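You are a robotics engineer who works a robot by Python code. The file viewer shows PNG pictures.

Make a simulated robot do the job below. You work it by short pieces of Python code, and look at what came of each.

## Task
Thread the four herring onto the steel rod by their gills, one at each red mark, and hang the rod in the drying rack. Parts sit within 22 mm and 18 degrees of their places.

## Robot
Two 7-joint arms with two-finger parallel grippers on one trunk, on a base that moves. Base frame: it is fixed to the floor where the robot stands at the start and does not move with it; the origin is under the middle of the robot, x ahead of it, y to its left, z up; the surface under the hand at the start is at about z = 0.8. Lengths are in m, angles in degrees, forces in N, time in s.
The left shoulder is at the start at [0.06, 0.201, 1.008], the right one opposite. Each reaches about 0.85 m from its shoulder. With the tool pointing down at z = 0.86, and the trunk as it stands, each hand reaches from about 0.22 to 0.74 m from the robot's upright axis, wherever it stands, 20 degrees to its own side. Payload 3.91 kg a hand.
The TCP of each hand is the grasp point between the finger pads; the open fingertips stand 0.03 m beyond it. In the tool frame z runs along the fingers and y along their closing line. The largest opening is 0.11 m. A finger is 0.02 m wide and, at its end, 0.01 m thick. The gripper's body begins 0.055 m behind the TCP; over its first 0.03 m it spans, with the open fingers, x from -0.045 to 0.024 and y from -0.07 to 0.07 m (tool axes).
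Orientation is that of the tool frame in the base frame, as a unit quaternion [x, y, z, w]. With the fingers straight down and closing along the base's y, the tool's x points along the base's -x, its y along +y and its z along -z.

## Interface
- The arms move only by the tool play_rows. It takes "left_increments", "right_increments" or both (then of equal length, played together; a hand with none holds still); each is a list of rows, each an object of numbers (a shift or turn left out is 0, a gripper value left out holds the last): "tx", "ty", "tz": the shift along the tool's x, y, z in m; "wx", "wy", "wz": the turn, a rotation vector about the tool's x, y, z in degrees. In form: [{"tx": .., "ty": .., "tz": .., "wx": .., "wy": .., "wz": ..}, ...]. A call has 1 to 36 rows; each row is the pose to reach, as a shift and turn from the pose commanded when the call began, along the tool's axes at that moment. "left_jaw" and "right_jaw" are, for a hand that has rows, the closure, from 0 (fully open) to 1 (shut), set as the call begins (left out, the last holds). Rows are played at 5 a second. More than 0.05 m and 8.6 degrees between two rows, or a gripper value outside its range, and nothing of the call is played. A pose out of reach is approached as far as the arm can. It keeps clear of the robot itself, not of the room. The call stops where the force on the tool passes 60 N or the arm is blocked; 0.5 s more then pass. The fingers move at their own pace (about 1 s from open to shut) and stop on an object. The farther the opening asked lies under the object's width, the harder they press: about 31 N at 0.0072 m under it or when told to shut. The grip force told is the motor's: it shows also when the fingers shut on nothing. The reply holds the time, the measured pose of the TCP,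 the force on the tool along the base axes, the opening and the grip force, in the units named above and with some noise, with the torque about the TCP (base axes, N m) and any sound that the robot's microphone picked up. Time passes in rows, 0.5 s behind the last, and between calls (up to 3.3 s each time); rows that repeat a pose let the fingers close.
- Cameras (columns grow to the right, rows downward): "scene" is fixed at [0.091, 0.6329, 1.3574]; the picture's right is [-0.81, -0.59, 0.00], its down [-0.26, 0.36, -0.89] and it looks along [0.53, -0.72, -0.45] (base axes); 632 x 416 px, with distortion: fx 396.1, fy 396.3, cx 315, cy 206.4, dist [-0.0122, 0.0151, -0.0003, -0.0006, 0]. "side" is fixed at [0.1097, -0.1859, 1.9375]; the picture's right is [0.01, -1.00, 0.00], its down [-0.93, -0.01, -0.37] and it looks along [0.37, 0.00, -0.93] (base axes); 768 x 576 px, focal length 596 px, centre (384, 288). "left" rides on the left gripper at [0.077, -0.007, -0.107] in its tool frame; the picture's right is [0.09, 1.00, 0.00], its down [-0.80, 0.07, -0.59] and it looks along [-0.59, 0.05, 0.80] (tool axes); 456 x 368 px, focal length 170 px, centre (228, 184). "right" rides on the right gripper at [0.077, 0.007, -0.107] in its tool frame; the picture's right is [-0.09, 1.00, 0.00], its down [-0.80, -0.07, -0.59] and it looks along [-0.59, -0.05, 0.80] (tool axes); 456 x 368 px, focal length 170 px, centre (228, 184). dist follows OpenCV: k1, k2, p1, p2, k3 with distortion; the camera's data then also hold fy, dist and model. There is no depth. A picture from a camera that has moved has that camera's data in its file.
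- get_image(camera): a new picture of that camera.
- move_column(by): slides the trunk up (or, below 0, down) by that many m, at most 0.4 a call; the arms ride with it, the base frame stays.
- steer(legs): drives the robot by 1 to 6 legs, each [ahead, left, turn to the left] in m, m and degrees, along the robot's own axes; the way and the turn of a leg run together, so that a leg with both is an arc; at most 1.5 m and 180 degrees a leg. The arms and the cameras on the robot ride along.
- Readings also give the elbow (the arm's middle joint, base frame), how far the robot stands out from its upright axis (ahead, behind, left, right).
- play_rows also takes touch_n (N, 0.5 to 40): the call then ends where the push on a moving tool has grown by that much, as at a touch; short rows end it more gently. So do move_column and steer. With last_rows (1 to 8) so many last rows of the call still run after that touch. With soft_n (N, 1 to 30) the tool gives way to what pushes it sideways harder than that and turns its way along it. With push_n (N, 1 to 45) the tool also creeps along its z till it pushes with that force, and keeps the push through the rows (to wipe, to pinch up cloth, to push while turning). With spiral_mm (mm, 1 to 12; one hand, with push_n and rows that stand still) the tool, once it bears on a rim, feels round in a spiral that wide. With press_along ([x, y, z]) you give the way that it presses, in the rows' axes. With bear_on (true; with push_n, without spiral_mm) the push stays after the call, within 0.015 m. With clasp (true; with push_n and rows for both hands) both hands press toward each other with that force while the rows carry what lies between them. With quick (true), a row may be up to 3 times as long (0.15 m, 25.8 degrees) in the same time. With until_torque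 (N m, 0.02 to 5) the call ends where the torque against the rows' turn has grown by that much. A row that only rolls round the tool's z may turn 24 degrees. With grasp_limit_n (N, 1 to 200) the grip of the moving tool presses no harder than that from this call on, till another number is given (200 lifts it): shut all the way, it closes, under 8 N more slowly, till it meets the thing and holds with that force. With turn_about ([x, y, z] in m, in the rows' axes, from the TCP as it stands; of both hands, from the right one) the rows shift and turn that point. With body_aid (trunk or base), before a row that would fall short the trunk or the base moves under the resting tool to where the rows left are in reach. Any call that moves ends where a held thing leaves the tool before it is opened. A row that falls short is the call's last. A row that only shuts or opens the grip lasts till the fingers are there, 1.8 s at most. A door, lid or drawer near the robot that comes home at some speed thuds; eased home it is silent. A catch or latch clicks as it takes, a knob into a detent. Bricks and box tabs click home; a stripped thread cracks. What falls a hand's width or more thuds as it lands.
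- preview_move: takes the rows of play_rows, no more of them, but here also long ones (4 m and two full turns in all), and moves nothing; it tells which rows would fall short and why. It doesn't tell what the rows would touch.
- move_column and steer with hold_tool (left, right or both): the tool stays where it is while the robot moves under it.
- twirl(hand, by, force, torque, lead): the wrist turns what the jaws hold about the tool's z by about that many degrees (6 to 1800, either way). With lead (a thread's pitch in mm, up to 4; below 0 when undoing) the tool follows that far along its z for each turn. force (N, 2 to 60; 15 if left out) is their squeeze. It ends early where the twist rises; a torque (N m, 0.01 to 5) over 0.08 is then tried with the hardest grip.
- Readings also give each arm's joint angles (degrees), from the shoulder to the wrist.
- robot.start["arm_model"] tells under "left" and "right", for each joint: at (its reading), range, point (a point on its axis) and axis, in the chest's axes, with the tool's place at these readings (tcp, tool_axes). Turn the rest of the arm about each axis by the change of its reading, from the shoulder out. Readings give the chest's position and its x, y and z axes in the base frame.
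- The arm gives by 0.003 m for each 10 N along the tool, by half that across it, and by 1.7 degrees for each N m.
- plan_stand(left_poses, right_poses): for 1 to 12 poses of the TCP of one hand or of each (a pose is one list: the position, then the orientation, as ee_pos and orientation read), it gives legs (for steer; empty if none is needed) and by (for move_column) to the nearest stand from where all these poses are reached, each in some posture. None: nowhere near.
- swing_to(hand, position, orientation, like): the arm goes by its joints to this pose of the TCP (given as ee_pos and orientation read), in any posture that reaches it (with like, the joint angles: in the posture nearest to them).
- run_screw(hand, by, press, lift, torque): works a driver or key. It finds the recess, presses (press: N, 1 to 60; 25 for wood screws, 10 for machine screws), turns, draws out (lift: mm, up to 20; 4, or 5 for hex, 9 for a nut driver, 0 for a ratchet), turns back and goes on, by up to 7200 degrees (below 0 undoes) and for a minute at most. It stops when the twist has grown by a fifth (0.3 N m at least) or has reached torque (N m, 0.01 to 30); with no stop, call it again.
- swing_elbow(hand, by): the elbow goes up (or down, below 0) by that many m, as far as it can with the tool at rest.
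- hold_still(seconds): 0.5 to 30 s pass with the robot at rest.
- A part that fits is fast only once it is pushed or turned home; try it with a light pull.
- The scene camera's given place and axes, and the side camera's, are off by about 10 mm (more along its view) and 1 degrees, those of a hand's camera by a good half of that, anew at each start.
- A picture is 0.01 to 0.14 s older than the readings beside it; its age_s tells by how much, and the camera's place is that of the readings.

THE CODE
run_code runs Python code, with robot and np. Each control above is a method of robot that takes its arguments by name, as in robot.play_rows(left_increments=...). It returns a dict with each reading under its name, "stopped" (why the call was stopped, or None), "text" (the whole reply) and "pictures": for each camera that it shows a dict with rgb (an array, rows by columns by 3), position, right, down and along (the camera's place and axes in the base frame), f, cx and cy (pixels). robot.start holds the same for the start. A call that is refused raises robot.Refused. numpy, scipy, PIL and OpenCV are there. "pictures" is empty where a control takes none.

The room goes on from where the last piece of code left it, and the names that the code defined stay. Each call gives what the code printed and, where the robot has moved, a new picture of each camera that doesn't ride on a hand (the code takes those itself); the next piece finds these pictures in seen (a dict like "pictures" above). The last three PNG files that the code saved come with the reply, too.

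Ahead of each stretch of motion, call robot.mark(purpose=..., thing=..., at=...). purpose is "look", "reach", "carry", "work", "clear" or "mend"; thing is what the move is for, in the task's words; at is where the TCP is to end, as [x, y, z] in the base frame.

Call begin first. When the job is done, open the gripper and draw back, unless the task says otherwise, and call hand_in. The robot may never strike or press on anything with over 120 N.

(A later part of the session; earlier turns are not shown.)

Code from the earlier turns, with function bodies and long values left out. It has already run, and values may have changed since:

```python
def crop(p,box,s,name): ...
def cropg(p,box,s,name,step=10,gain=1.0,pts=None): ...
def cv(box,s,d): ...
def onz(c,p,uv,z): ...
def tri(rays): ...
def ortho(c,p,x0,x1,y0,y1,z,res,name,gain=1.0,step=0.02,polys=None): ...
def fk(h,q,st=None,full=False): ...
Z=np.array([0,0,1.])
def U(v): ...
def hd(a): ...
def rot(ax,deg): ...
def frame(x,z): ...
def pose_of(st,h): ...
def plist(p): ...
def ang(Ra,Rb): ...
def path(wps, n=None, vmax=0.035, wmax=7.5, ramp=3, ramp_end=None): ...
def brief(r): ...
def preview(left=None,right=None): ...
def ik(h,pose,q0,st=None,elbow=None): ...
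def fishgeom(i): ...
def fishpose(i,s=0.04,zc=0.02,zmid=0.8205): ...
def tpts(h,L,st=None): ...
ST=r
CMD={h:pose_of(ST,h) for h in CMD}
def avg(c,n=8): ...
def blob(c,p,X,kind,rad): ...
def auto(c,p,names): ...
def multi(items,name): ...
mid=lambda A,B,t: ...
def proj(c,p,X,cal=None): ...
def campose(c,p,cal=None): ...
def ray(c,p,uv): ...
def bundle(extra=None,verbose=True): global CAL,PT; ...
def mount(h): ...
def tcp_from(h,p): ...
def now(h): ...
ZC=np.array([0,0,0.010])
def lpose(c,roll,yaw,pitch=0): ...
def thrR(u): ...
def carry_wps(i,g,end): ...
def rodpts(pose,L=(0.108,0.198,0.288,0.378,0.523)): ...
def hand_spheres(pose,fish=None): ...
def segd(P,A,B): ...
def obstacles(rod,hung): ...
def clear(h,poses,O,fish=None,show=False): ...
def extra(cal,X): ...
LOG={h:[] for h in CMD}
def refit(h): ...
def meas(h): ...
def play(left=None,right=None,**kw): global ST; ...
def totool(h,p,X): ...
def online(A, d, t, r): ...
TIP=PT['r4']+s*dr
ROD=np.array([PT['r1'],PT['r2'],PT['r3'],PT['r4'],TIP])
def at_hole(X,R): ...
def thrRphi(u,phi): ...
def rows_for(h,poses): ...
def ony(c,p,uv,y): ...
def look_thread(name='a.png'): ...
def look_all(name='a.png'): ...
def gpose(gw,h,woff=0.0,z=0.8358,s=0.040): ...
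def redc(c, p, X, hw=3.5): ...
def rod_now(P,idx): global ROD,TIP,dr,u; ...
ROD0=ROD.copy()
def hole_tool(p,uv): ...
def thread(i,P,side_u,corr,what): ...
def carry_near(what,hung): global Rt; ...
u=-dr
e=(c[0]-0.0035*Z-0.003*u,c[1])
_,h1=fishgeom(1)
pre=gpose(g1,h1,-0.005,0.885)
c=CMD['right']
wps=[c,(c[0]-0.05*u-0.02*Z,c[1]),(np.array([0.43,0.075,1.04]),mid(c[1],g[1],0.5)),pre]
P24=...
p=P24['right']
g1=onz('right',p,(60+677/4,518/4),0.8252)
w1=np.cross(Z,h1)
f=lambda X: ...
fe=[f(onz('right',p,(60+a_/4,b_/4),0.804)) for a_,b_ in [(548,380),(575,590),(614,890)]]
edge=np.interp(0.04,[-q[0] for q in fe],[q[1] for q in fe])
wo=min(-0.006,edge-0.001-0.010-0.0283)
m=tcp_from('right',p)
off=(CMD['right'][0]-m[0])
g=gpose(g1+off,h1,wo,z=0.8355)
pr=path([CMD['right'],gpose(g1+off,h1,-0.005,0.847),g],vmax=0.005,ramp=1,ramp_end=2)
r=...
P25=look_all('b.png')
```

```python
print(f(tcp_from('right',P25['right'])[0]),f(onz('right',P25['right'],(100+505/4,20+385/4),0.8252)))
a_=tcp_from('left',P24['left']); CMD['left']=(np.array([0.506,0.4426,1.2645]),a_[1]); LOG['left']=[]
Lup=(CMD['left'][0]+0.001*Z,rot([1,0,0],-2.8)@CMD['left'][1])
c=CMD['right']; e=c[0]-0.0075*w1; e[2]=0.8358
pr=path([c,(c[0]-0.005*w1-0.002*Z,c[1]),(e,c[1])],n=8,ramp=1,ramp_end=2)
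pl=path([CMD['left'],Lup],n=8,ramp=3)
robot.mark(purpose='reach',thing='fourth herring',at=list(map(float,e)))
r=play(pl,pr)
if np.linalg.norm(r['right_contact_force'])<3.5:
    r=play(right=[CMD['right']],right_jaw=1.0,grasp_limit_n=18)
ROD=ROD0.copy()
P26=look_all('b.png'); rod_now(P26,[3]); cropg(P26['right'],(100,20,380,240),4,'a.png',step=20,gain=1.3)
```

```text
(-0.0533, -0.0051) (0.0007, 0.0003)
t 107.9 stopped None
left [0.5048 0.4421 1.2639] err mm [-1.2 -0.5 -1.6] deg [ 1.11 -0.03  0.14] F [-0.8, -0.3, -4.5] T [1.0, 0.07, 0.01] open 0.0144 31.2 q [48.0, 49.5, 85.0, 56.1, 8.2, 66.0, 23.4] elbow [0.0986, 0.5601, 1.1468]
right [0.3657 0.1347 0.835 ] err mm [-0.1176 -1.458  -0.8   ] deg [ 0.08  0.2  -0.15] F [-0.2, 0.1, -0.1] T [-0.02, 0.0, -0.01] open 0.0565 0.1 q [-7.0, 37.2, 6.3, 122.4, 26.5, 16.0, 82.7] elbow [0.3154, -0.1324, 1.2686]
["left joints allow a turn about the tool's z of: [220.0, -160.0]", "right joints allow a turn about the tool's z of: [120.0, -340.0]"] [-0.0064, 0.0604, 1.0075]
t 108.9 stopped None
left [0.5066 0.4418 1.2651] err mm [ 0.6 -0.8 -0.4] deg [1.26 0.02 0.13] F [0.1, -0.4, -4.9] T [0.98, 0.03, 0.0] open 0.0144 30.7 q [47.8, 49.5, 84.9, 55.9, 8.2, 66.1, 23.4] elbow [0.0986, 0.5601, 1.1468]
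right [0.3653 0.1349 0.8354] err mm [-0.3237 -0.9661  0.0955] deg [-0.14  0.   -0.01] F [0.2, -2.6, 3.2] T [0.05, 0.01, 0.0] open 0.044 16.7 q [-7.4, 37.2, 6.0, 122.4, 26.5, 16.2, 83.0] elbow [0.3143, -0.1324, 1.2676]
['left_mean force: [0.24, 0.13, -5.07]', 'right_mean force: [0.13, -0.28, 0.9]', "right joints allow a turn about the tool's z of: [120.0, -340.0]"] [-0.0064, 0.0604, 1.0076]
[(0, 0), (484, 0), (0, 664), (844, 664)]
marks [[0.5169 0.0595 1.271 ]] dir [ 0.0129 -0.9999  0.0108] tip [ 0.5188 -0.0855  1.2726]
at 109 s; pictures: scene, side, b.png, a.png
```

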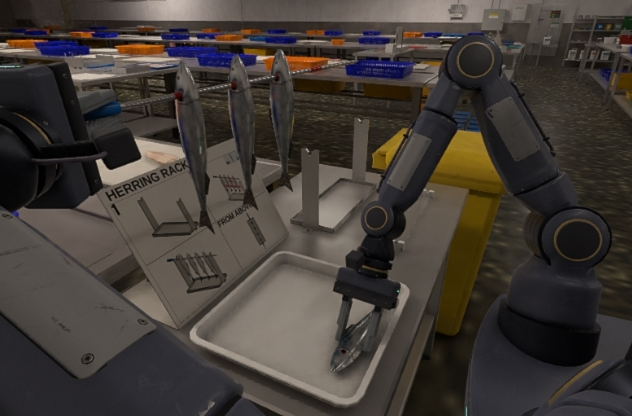

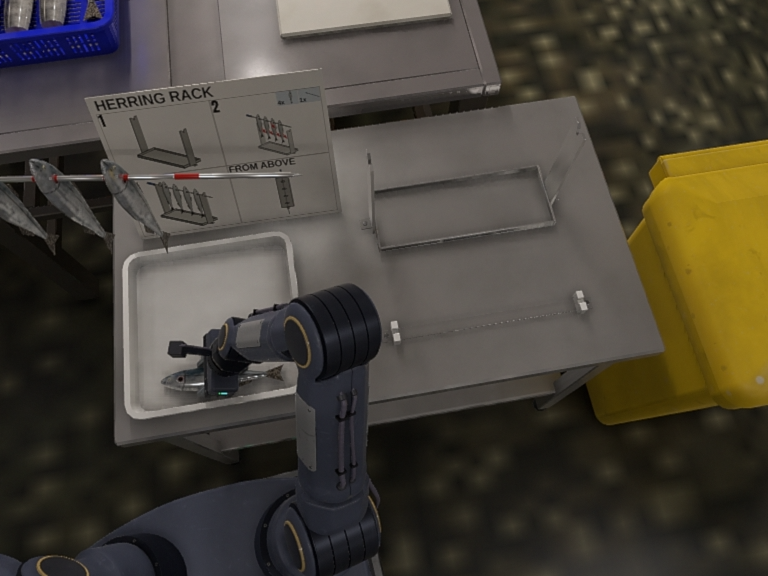

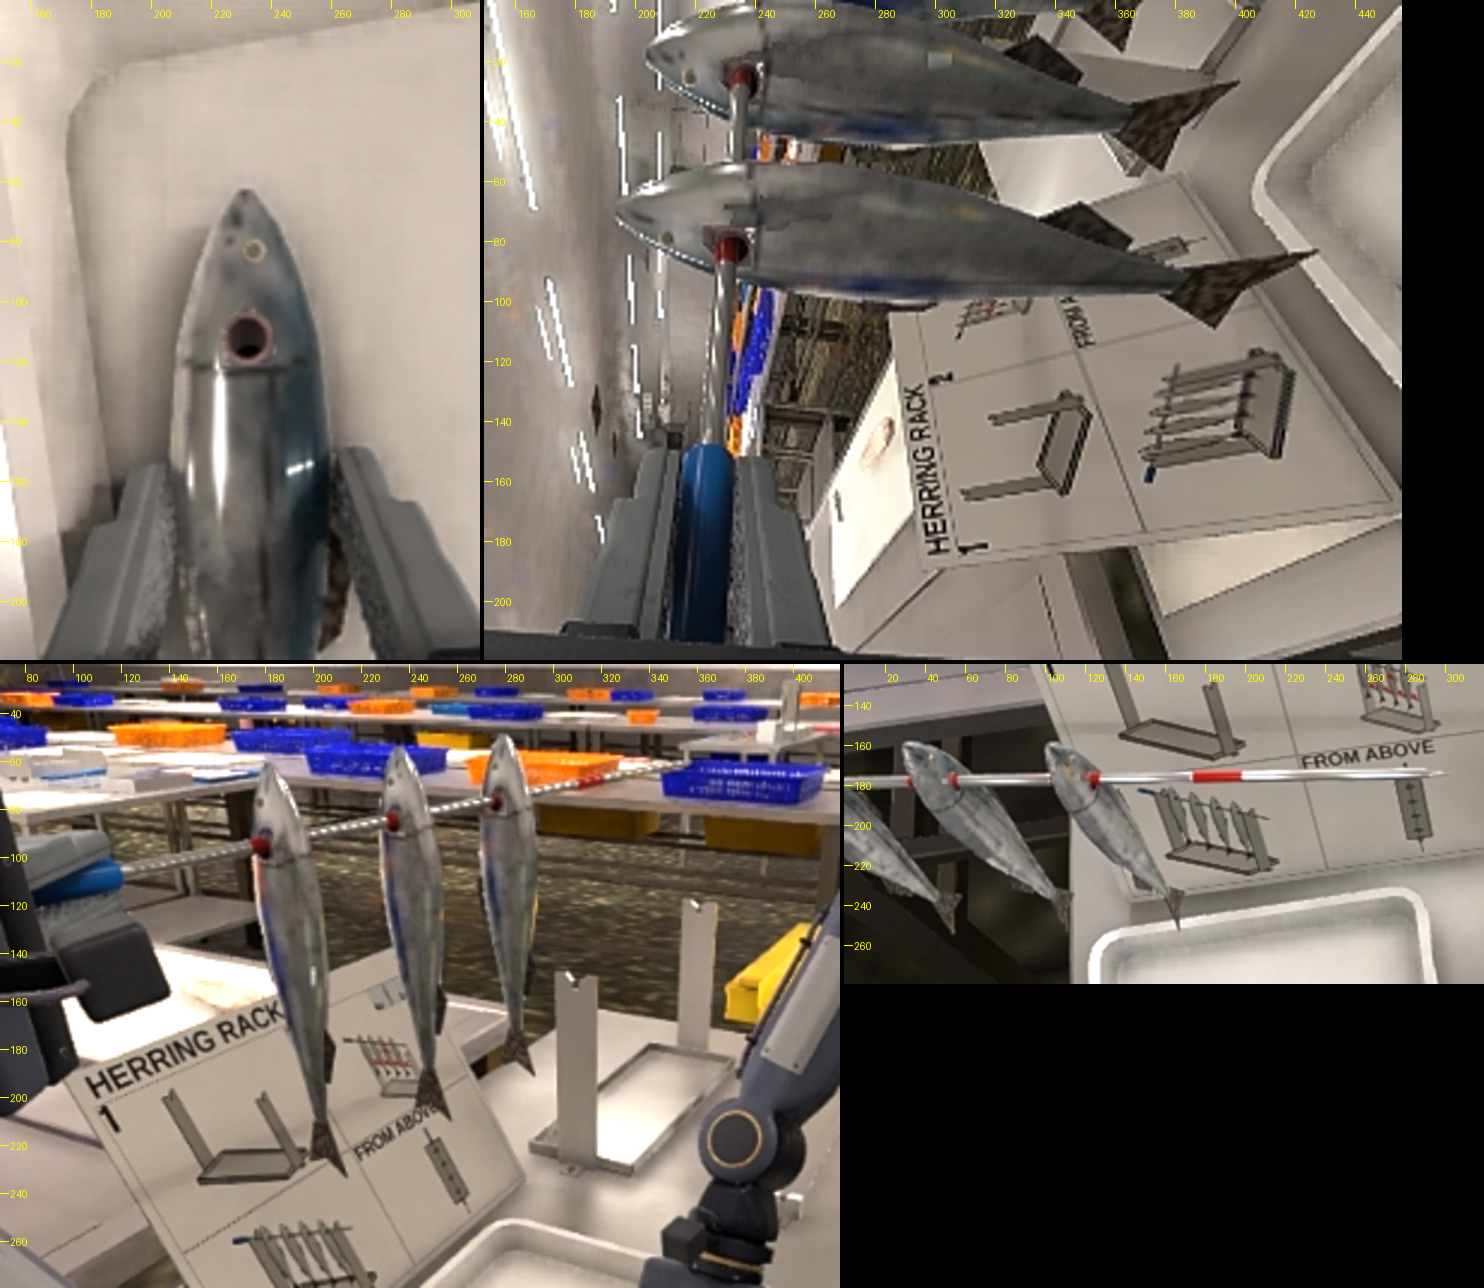

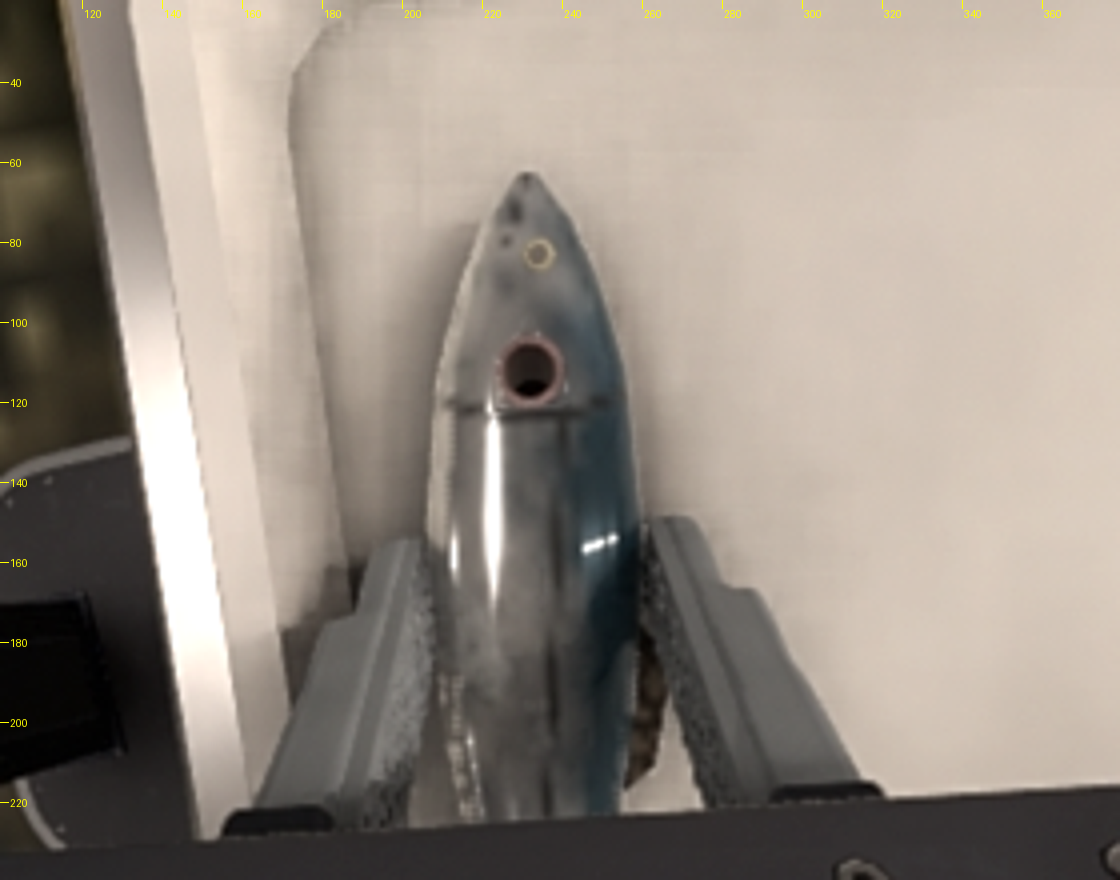

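```python
H_t=hole_tool(P26['right'],(100+530.5/4,20+370/4)); print(H_t)
r=carry_near('fourth herring',3)
P27=look_thread(); rod_now(P27,[3])
m=meas('right'); print('hole - tip',(m[0]+m[1]@H_t-TIP)*1000)
```

```text
[ 0.0333 -0.0002  0.0454]
25
{'rod': (0.003, 24), 'fish2': (0.099, 3)}
tail z [0.822, 0.835, 0.856, 0.882, 0.899, 0.908, 0.913, 0.915, 0.916, 0.917, 0.917, 0.918, 0.921, 0.926, 0.935, 0.95, 0.968, 0.988, 1.01, 1.034, 1.055, 1.072, 1.08, 1.082, 1.083]
every row is in reach
t 114.3 stopped None
left [0.5067 0.4411 1.2645] err mm [ 0.7 -1.5 -1. ] deg [1.26 0.02 0.13] F [-0.5, 0.1, -4.7] T [0.99, 0.06, -0.02] open 0.0144 31.2 q [47.8, 49.5, 84.9, 55.9, 8.2, 66.1, 23.4] elbow [0.0986, 0.5601, 1.1468]
right [ 0.5197 -0.1295  1.2218] err mm [ 0.1818 -0.5941  1.0943] deg [-0.17  0.05  0.35] F [-0.4, 0.2, -1.1] T [-0.03, -0.03, 0.01] open 0.0436 15.4 q [51.7, 24.9, 25.6, 87.4, 85.9, 105.3, 67.4] elbow [0.2409, -0.3011, 1.2614]
["right joints allow a turn about the tool's z of: [100.0, -240.0]"] [-0.0058, 0.0606, 1.0066]
[(0, 0), (499, 0), (993, 0)]
marks [[0.5174 0.0581 1.2708]] dir [ 0.0141 -0.9998  0.0119] tip [ 0.5195 -0.0869  1.2725]
hole - tip [ -0.9568 -20.9819   1.8148]
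at 114 s; pictures: scene, side, a.png
```

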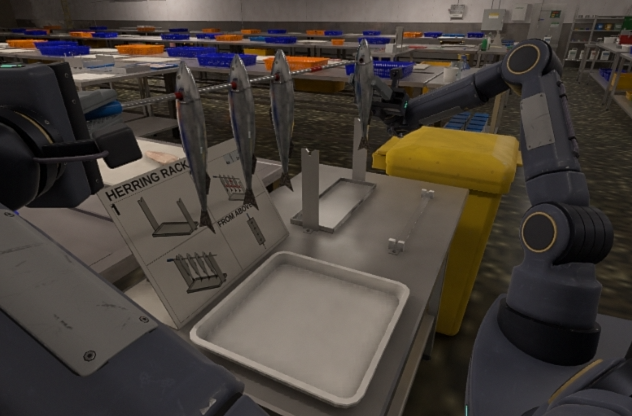

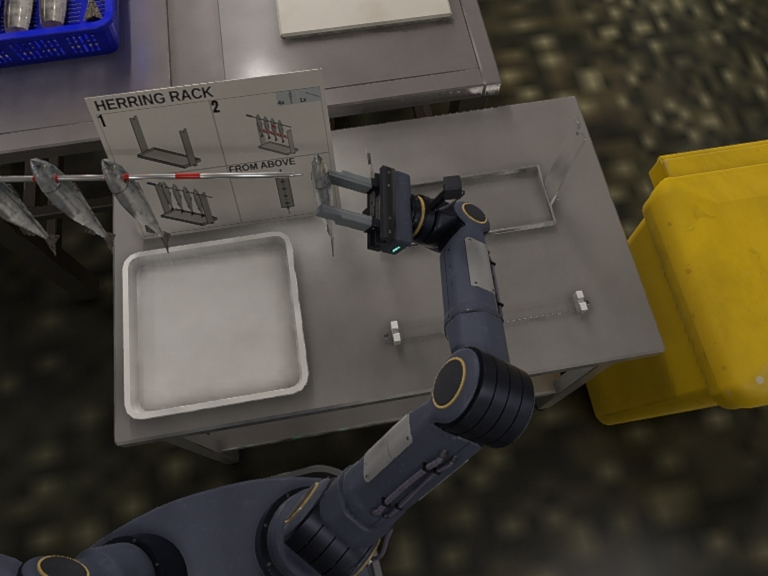

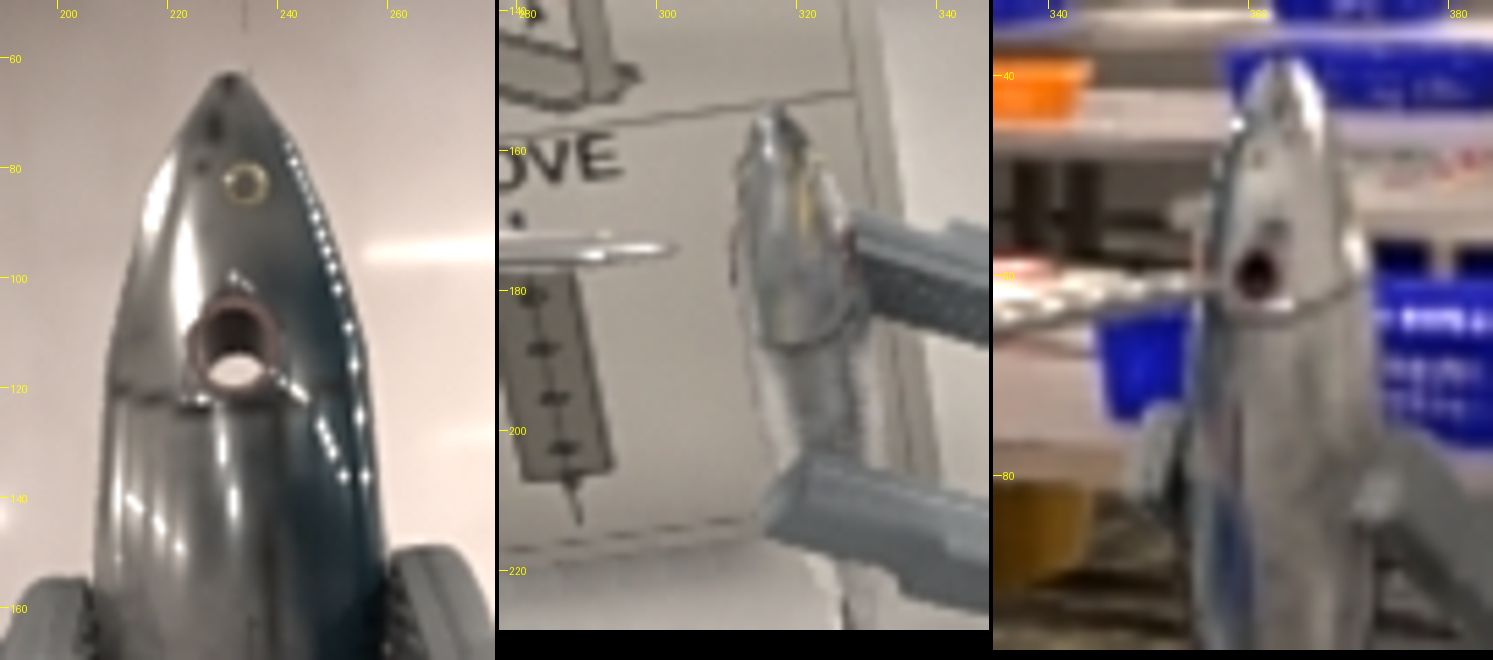

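```python
r,end=thread(3,P27,320,[0.0008,0,-0.0007],'fourth herring')
end=(end[0]-0.0015*u,end[1])
P28=look_thread('b.png')
if r['stopped'] is None and np.linalg.norm(np.array(r['right_contact_force'])+Z)<2.5:
    a0=P27['right']['rgb'][60:85,215:250].astype(float); a1=P28['right']['rgb'][60:85,215:250].astype(float)
    cc=np.corrcoef(a0.ravel(),a1.ravel())[0,1]; print('nose still',cc)
    if cc>0.95:
        pr=path([CMD['right'],end],vmax=0.016,ramp=3); pr+=[(end[0]+k*Z,end[1]) for k in (0.003,0.006,0.008)]
        r=play(right=pr)
        P29=look_all()
```

```text
way 0.16725766836361344
t 116.9 stopped None
left [0.5067 0.4412 1.2644] err mm [ 0.7 -1.4 -1.1] deg [1.26 0.02 0.13] F [0.5, -0.1, -5.0] T [1.04, 0.03, 0.01] open 0.0144 30.9 q [47.8, 49.5, 84.9, 55.9, 8.1, 66.1, 23.4] elbow [0.0986, 0.5601, 1.1468]
right [ 0.518  -0.0766  1.2196] err mm [-1.3379  0.1329 -0.4847] deg [-0.12  0.03  0.16] F [-0.1, 0.3, -0.9] T [-0.04, 0.01, 0.0] open 0.0436 15.5 q [46.9, 24.5, 27.1, 92.4, 86.8, 99.2, 62.2] elbow [0.2453, -0.2915, 1.2605]
["right joints allow a turn about the tool's z of: [110.0, -230.0]"] [-0.0058, 0.0607, 1.0066]
[(0, 0), (499, 0), (993, 0)]
nose still 0.9969455179317342
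t 120.2 stopped None
left [0.5067 0.4414 1.2646] err mm [ 0.7 -1.2 -0.9] deg [0.75 0.03 0.13] F [0.1, -0.7, -4.8] T [0.78, 0.02, -0.02] open 0.0143 30.7 q [47.9, 49.7, 85.1, 56.1, 8.4, 65.8, 23.4] elbow [0.0968, 0.5622, 1.1467]
right [0.5181 0.0402 1.226 ] err mm [0.3801 2.1948 0.2812] deg [-0.23 -0.    0.28] F [-0.2, -0.2, -2.1] T [-0.08, 0.0, -0.08] open 0.0436 15.8 q [34.5, 26.8, 31.1, 96.7, 91.3, 84.1, 53.5] elbow [0.2692, -0.2632, 1.2623]
["right joints allow a turn about the tool's z of: [110.0, -220.0]"] [-0.0057, 0.0609, 1.0066]
[(0, 0), (484, 0), (0, 664), (844, 664)]
at 120 s; pictures: scene, side, b.png, a.png
```

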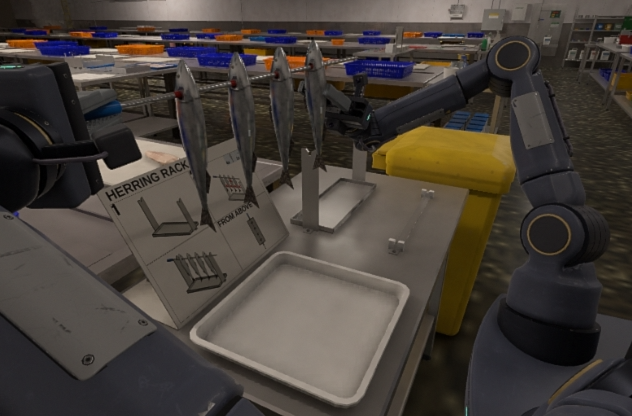

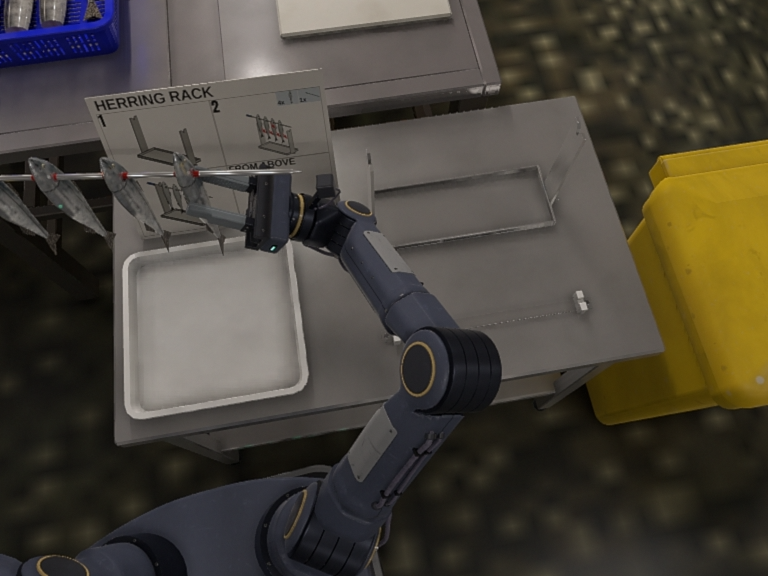

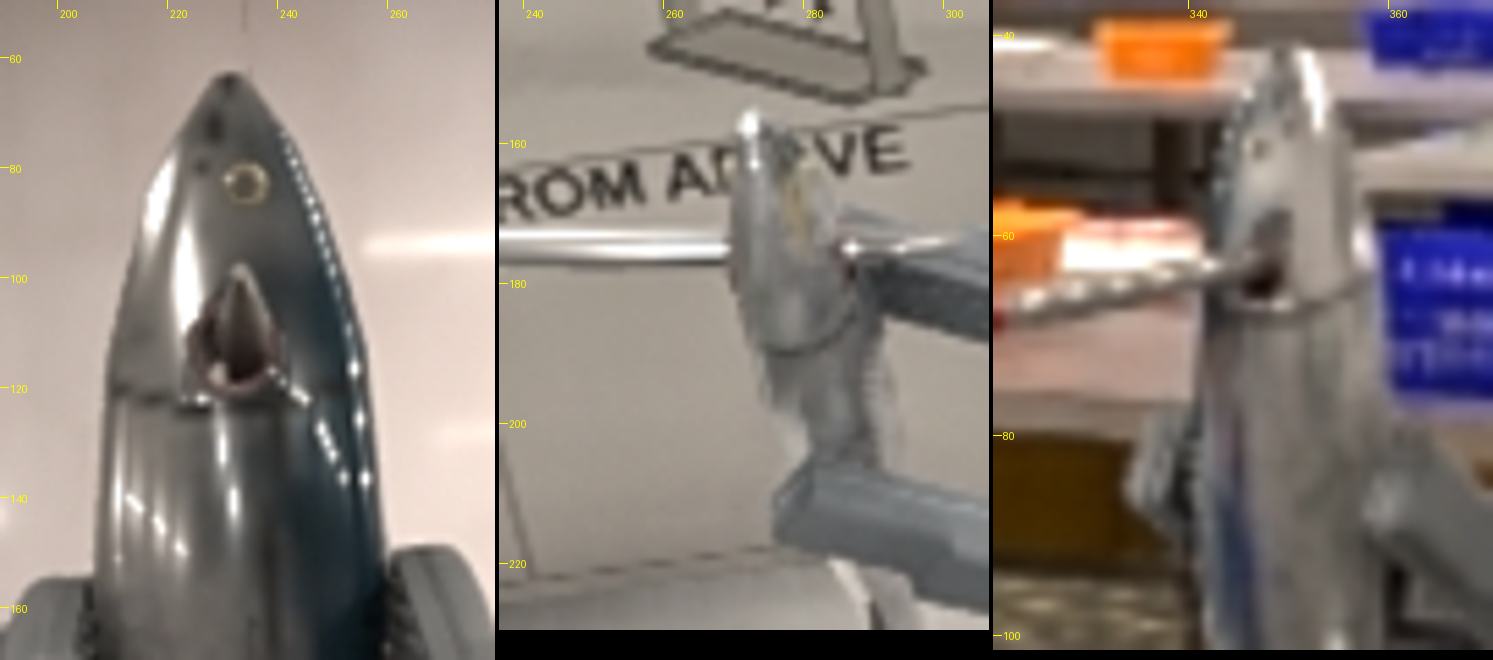

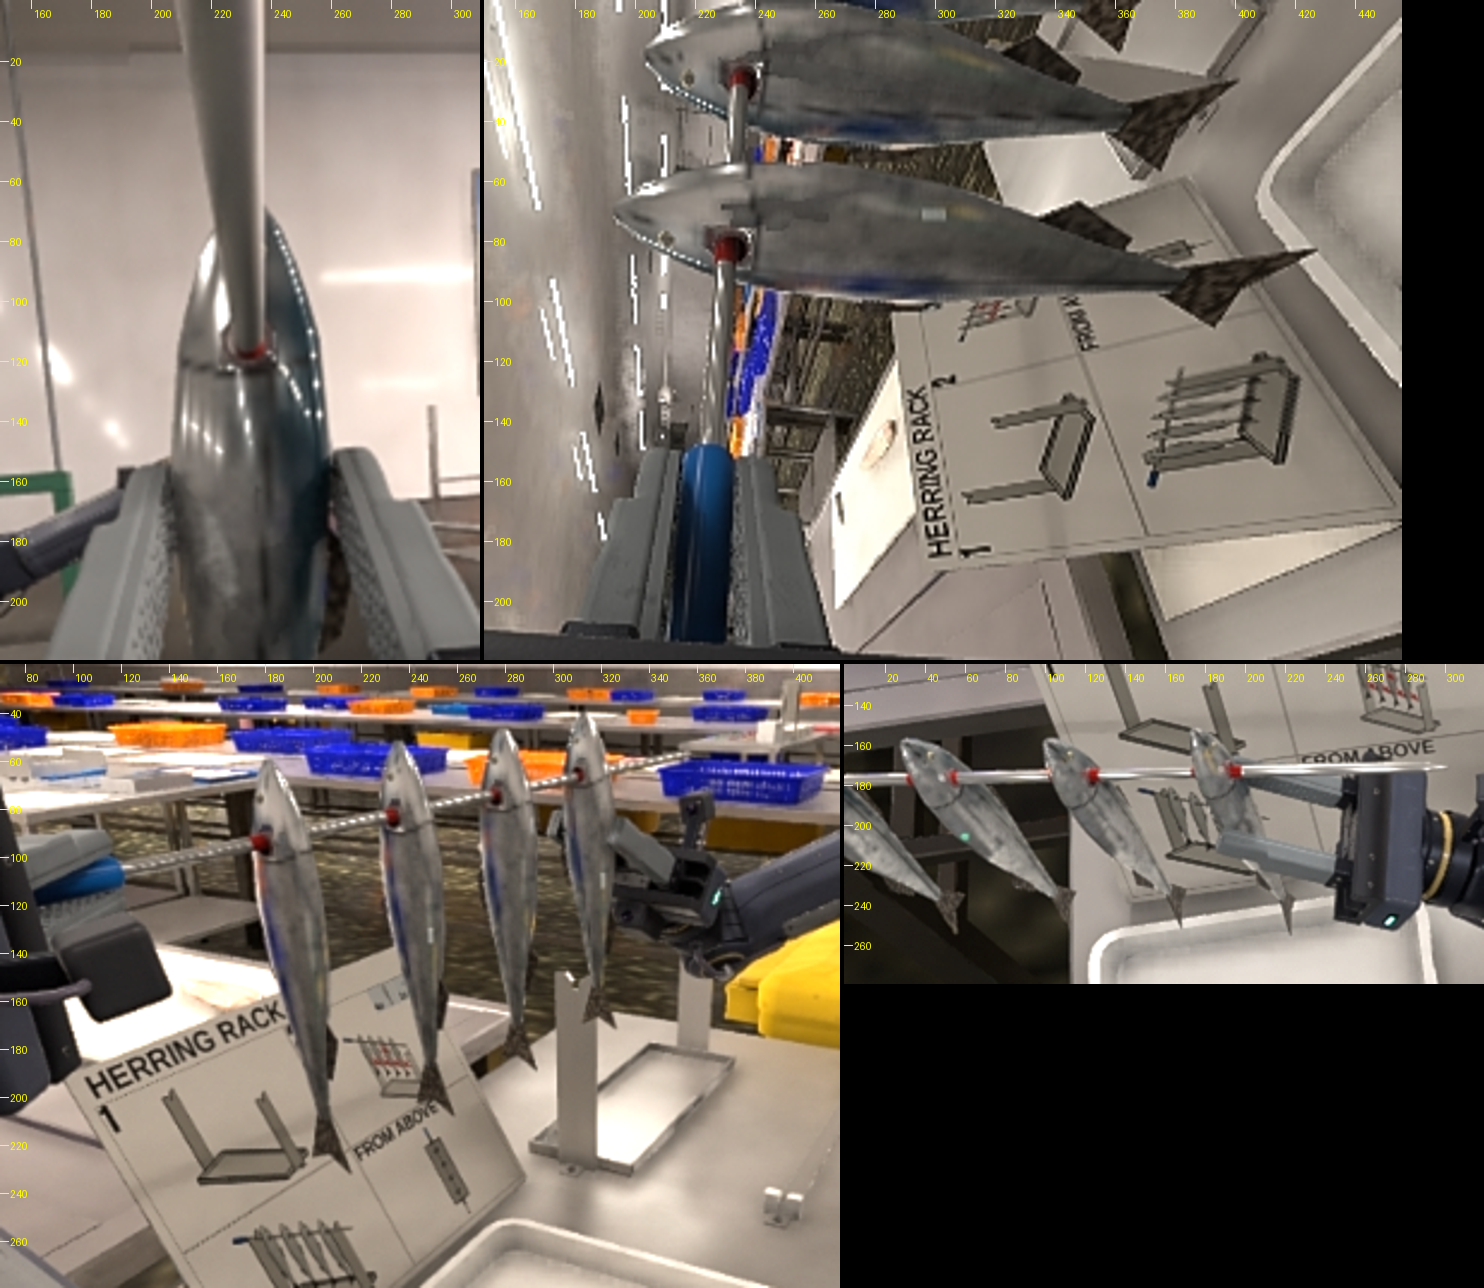

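```python
c=CMD['left']; cc=c[0]+c[1]@ZC
def lturn(t): R=rot([1,0,0],0.5*t/16)@c[1]@rot([0,1,0],t); return (cc-R@ZC,R)
Lt=lturn(16); Rf=rot(Z,9.5)@Lt[1]
preview(left=[lturn(8),Lt,(np.array([0.62,0.1,1.29])-Rf@ZC,Rf),(np.array([0.691,-0.113,1.27])-Rf@ZC,Rf),(np.array([0.691,-0.113,1.06])-Rf@ZC,Rf),(np.array([0.691,-0.113,1.015])-Rf@ZC,Rf)])
preview(left=[lturn(8),Lt,(np.array([0.54,0.15,1.2])-Rf@ZC,Rf),(np.array([0.60,-0.128,1.09])-Rf@ZC,Rf),(np.array([0.691,-0.113,1.065])-Rf@ZC,Rf),(np.array([0.695,-0.116,1.015])-Rf@ZC,Rf)])
for ps in (Lt,(np.array([0.691,-0.113,1.065])-Rf@ZC,Rf)):
    q,e=ik('left',ps,np.array(ST['left_joint angles'])); print(q.round(0),e)
```

```text
left hand would fall short: row 4, 5, 6 (row 4: joint 4 at its end (1 is at the shoulder); short by 0.043 m and 0.0 degrees; another posture of the arm reaches the last pose; with body_aid the robot looks for a place from which the rows are in reach)
left hand would fall short: row 4 (row 4: the arm would meet the other arm; short by 0.022 m and 0.0 degrees; another posture of the arm reaches the last pose; with body_aid the robot looks for a place from which the rows are in reach)
[32. 56. 82. 30.  6. 93. 25.] 0.00591426183435483
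[-18.  92.  73.  33.  -3.  26.   6.] 0.002842082675521127
at 120 s; pictures: scene, side
```

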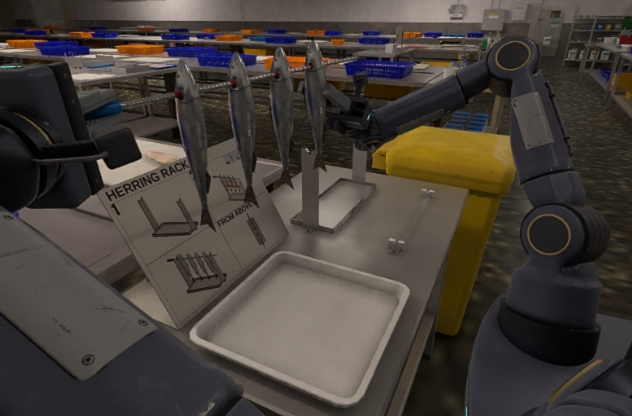

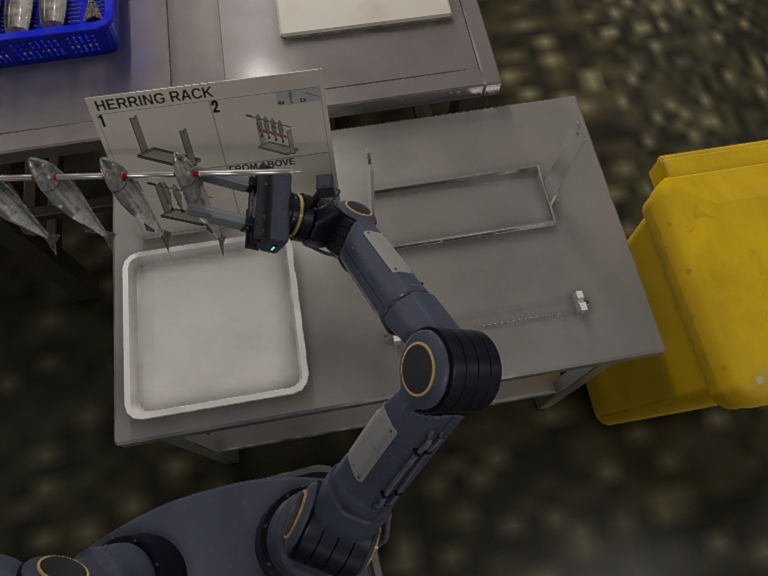

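```python
def refit_none(h): pass
_refit=refit
def refit(h):
    if h=='right': _refit(h)
robot.mark(purpose='work',thing='steel rod (lengthen the grip on its handle for the full load)',at=list(map(float,lturn(15)[0])))
r=play(left=[lturn(t) for t in (0,0.3,0.8,1.5)],left_jaw=1.0,grasp_limit_n=12)
if r['stopped'] is None and r['left_gripper_force']<18 and r['left_opening']<0.017:
    r=play(left=[lturn(t) for t in (2.3,3.7,5.5,7.5,9.5,11.5,13.2,14.5,15.3,15.6)])
P30=look_all()
```

```text
t 121.2 stopped None
left [0.5077 0.4422 1.2656] err mm [ 1.4828 -0.5463  0.101 ] deg [ 0.1  -0.2   0.38] F [0.1, -0.5, -3.3] T [0.57, 0.01, 0.03] open 0.0148 14.1 q [47.1, 50.5, 85.1, 54.8, 8.6, 67.4, 23.3] elbow [0.1076, 0.5599, 1.1452]
right [0.5181 0.0401 1.2258] err mm [0.2617 1.5365 0.0605] deg [-0.17 -0.01  0.24] F [0.6, 0.2, -2.4] T [-0.11, 0.01, 0.02] open 0.0436 15.9 q [34.5, 26.8, 31.1, 96.7, 91.2, 84.1, 53.5] elbow [0.2692, -0.2632, 1.2623]
["left joints allow a turn about the tool's z of: [220.0, -160.0]"] [-0.0056, 0.0609, 1.0066]
t 123.6 stopped None
left [0.5092 0.4427 1.2655] err mm [ 0.7791 -1.1296 -0.0141] deg [ 0.28 -0.07  0.45] F [1.1, 1.0, -3.2] T [0.47, 0.04, 0.15] open 0.0148 11.7 q [32.7, 55.9, 81.7, 32.1, 6.8, 91.0, 24.2] elbow [0.1711, 0.5309, 1.1332]
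right [0.518  0.0398 1.2259] err mm [0.1617 1.2365 0.1605] deg [-0.24 -0.08  0.28] F [-0.6, 0.0, -2.2] T [-0.1, -0.04, 0.06] open 0.0436 15.4 q [34.5, 26.8, 31.1, 96.8, 91.3, 84.1, 53.5] elbow [0.2692, -0.2632, 1.2623]
["left joints allow a turn about the tool's z of: [210.0, -150.0]"] [-0.0055, 0.0609, 1.0066]
[(0, 0), (484, 0), (0, 664), (844, 664)]
at 124 s; pictures: scene, side, a.png
```

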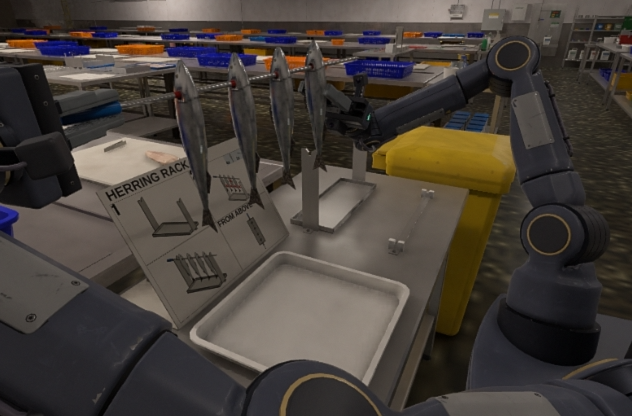

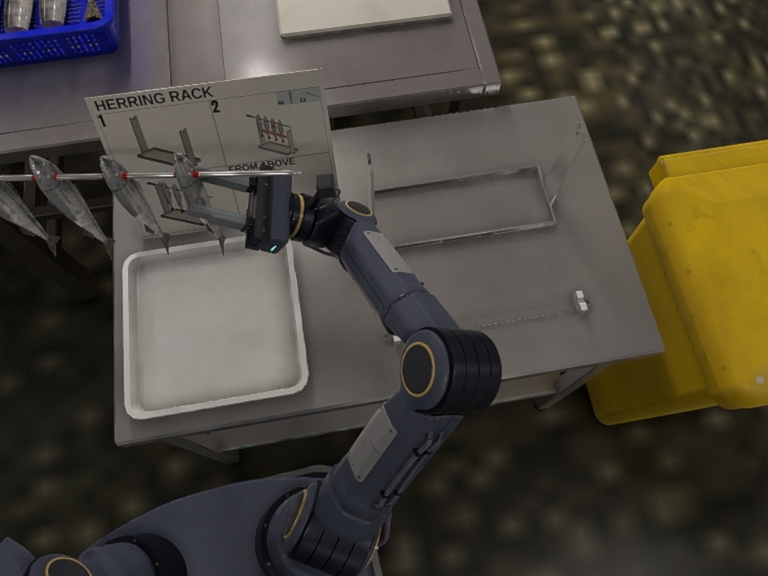

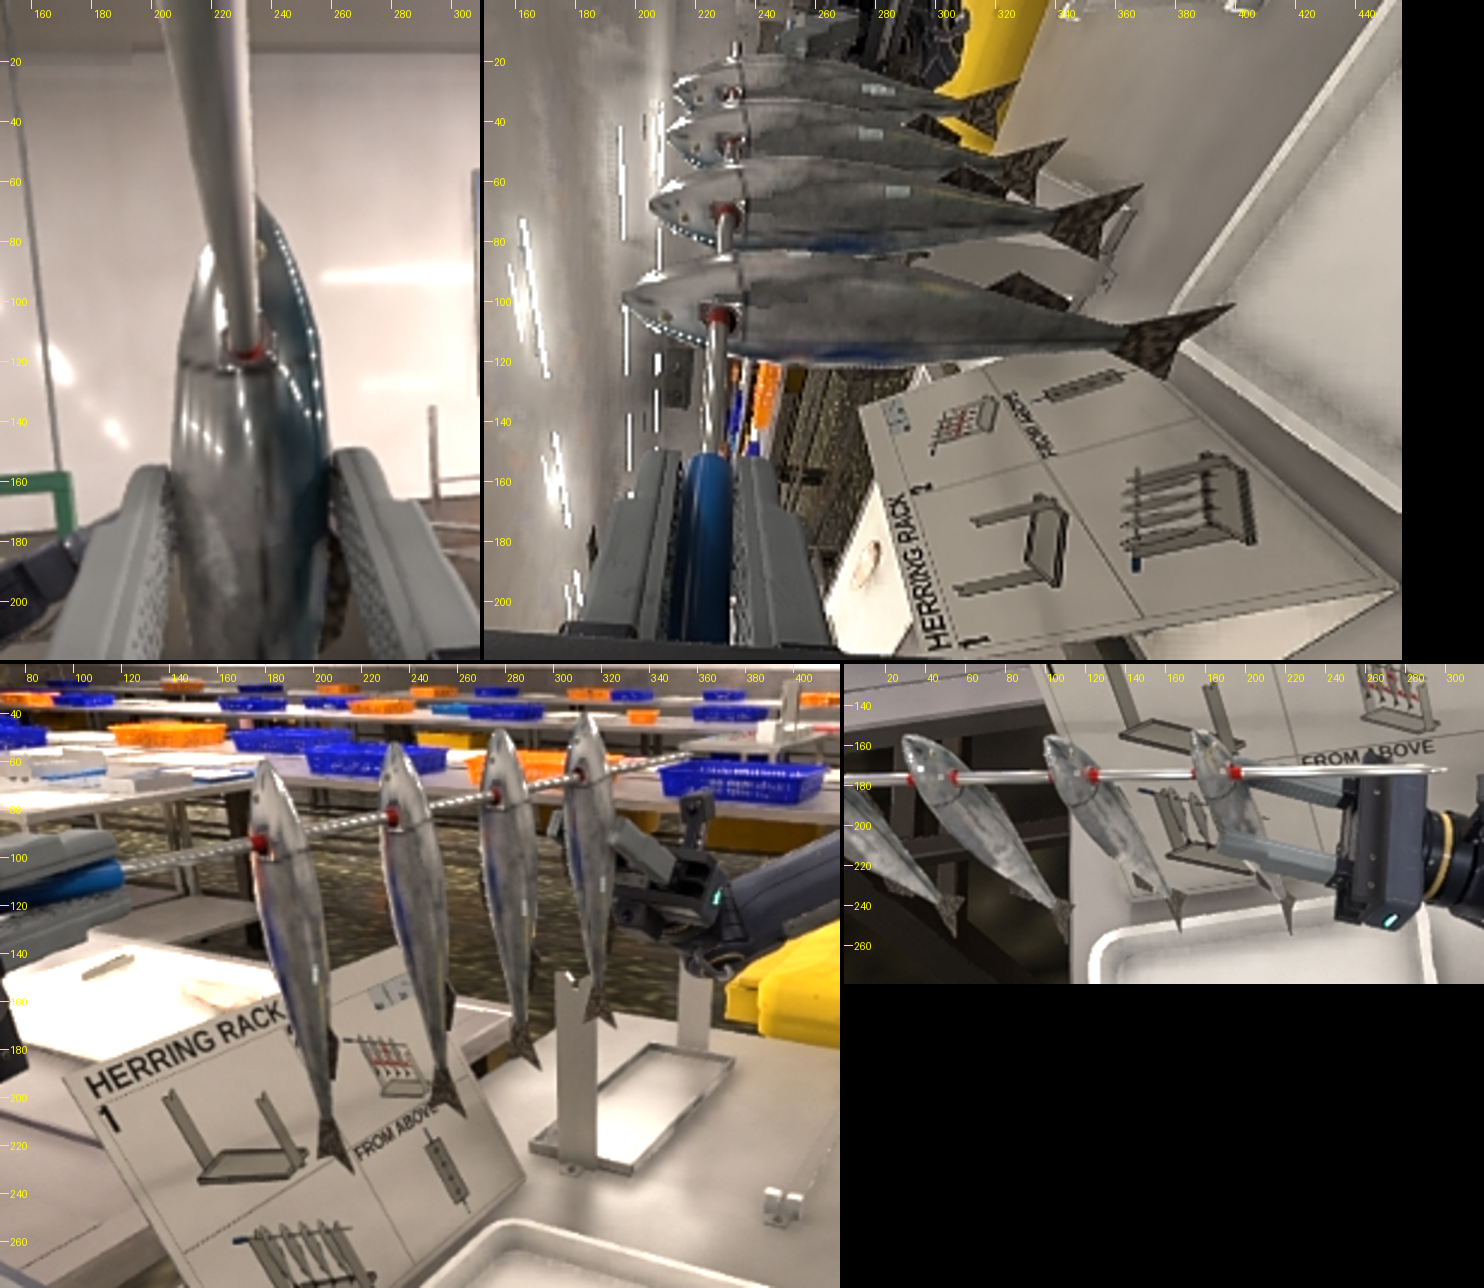

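```python
c=CMD['left']; cc=c[0]+c[1]@ZC
def lp(t): R=rot([1,0,0],-t)@rot(Z,0.15*t)@c[1]; return (cc-R@ZC,R)
robot.mark(purpose='work',thing='steel rod (take over its full load)',at=list(map(float,lp(2)[0])))
r=play(left=[lp(t) for t in (0,0,0.1,0.4,0.9,1.4,1.8,2.0)],left_jaw=1.0,grasp_limit_n=200)
P31=look_all()
```

```text
t 125.4 stopped None
left [0.5084 0.4446 1.264 ] err mm [ 0.0285  0.8082 -1.1854] deg [1.41 0.2  0.06] F [0.3, -0.1, -4.9] T [1.15, 0.02, 0.1] open 0.0143 31.5 q [33.8, 56.0, 82.1, 33.7, 7.5, 90.0, 24.3] elbow [0.1693, 0.5339, 1.132]
right [0.518  0.04   1.2264] err mm [0.1617 1.4365 0.6605] deg [-0.13 -0.11  0.39] F [-0.1, 0.0, -0.5] T [0.0, -0.02, -0.03] open 0.0436 16.2 q [34.5, 26.8, 31.2, 96.8, 91.3, 84.1, 53.5] elbow [0.2692, -0.2632, 1.2623]
["left joints allow a turn about the tool's z of: [210.0, -150.0]"] [-0.0056, 0.0609, 1.0066]
[(0, 0), (484, 0), (0, 664), (844, 664)]
at 125 s; pictures: scene, side, a.png
```

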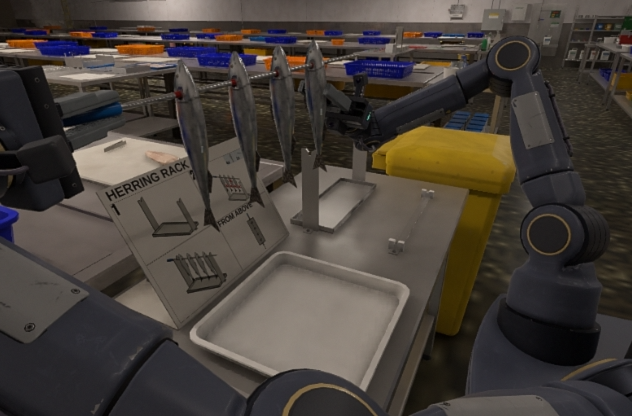

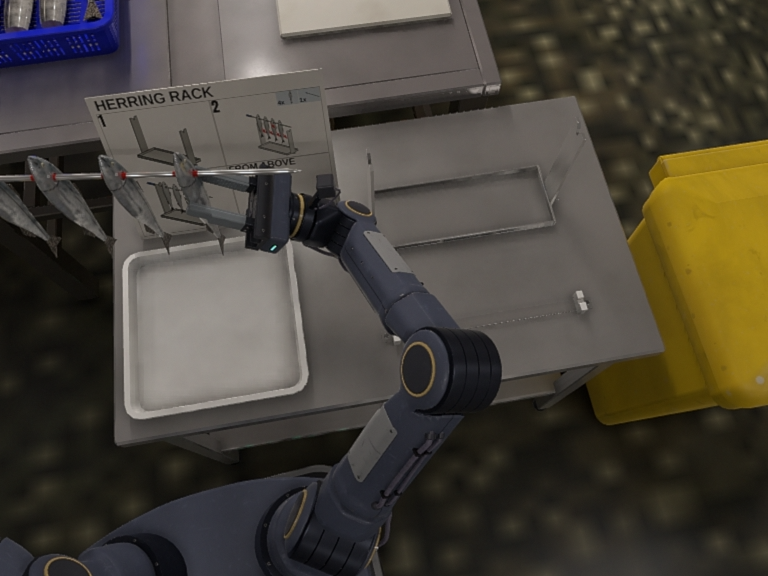

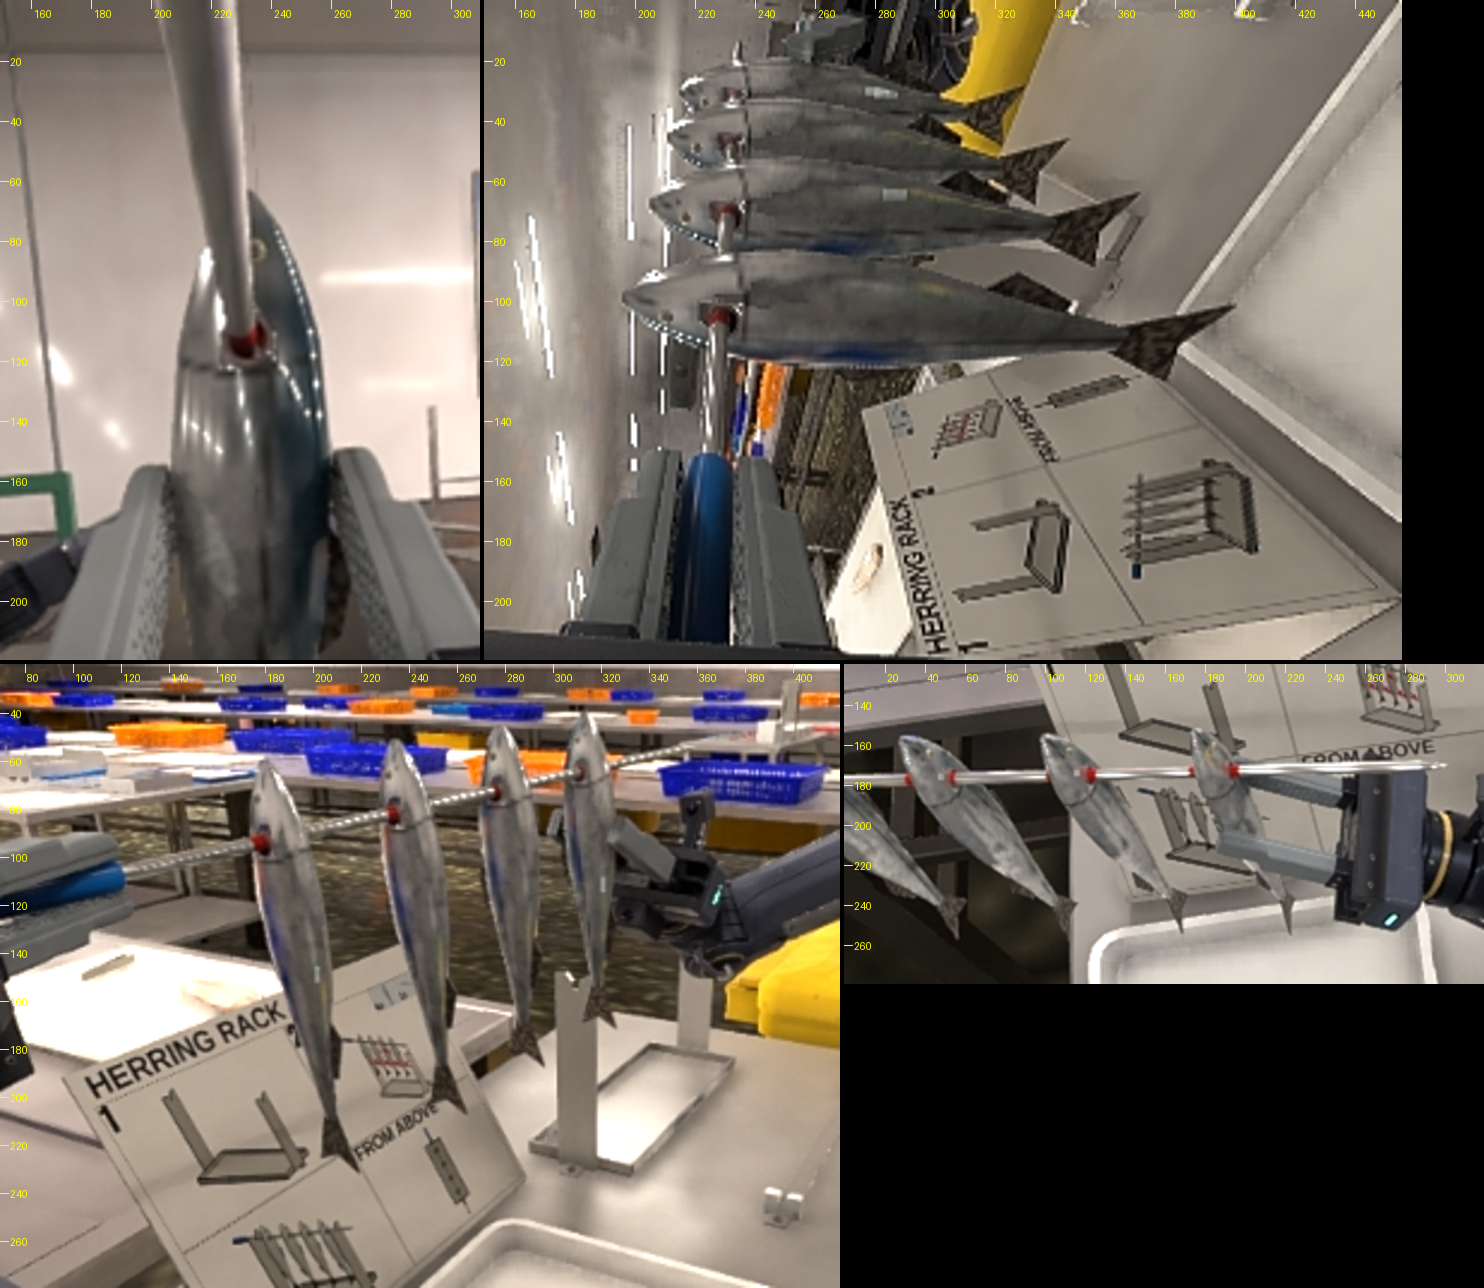

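```python
c=CMD['right']; e=(c[0]-0.0075*Z+np.array([-0.001,0,0]),c[1])
robot.mark(purpose='work',thing='fourth herring (hang it on the rod, light pull)',at=list(map(float,e[0])))
r=play(right=path([c,e],n=4,ramp=1))
P32=look_all()
```

```text
t 126.7 stopped None
left [0.5086 0.445  1.264 ] err mm [ 0.2285  1.2082 -1.1854] deg [2.15 0.16 0.08] F [0.0, 0.7, -6.9] T [1.56, 0.07, 0.19] open 0.0147 30.7 q [33.5, 55.8, 81.8, 33.1, 7.1, 90.5, 24.2] elbow [0.1699, 0.5353, 1.1327]
right [0.5171 0.0391 1.218 ] err mm [ 0.2617  0.5365 -0.2395] deg [-0.02 -0.02  0.06] F [-1.2, -0.5, 0.4] T [0.03, -0.01, 0.04] open 0.0436 15.4 q [34.6, 27.4, 31.0, 97.4, 91.1, 84.4, 52.3] elbow [0.276, -0.2652, 1.26]
["right joints allow a turn about the tool's z of: [120.0, -220.0]"] [-0.0055, 0.0609, 1.0066]
[(0, 0), (484, 0), (0, 664), (844, 664)]
at 127 s; pictures: scene, side, a.png
```

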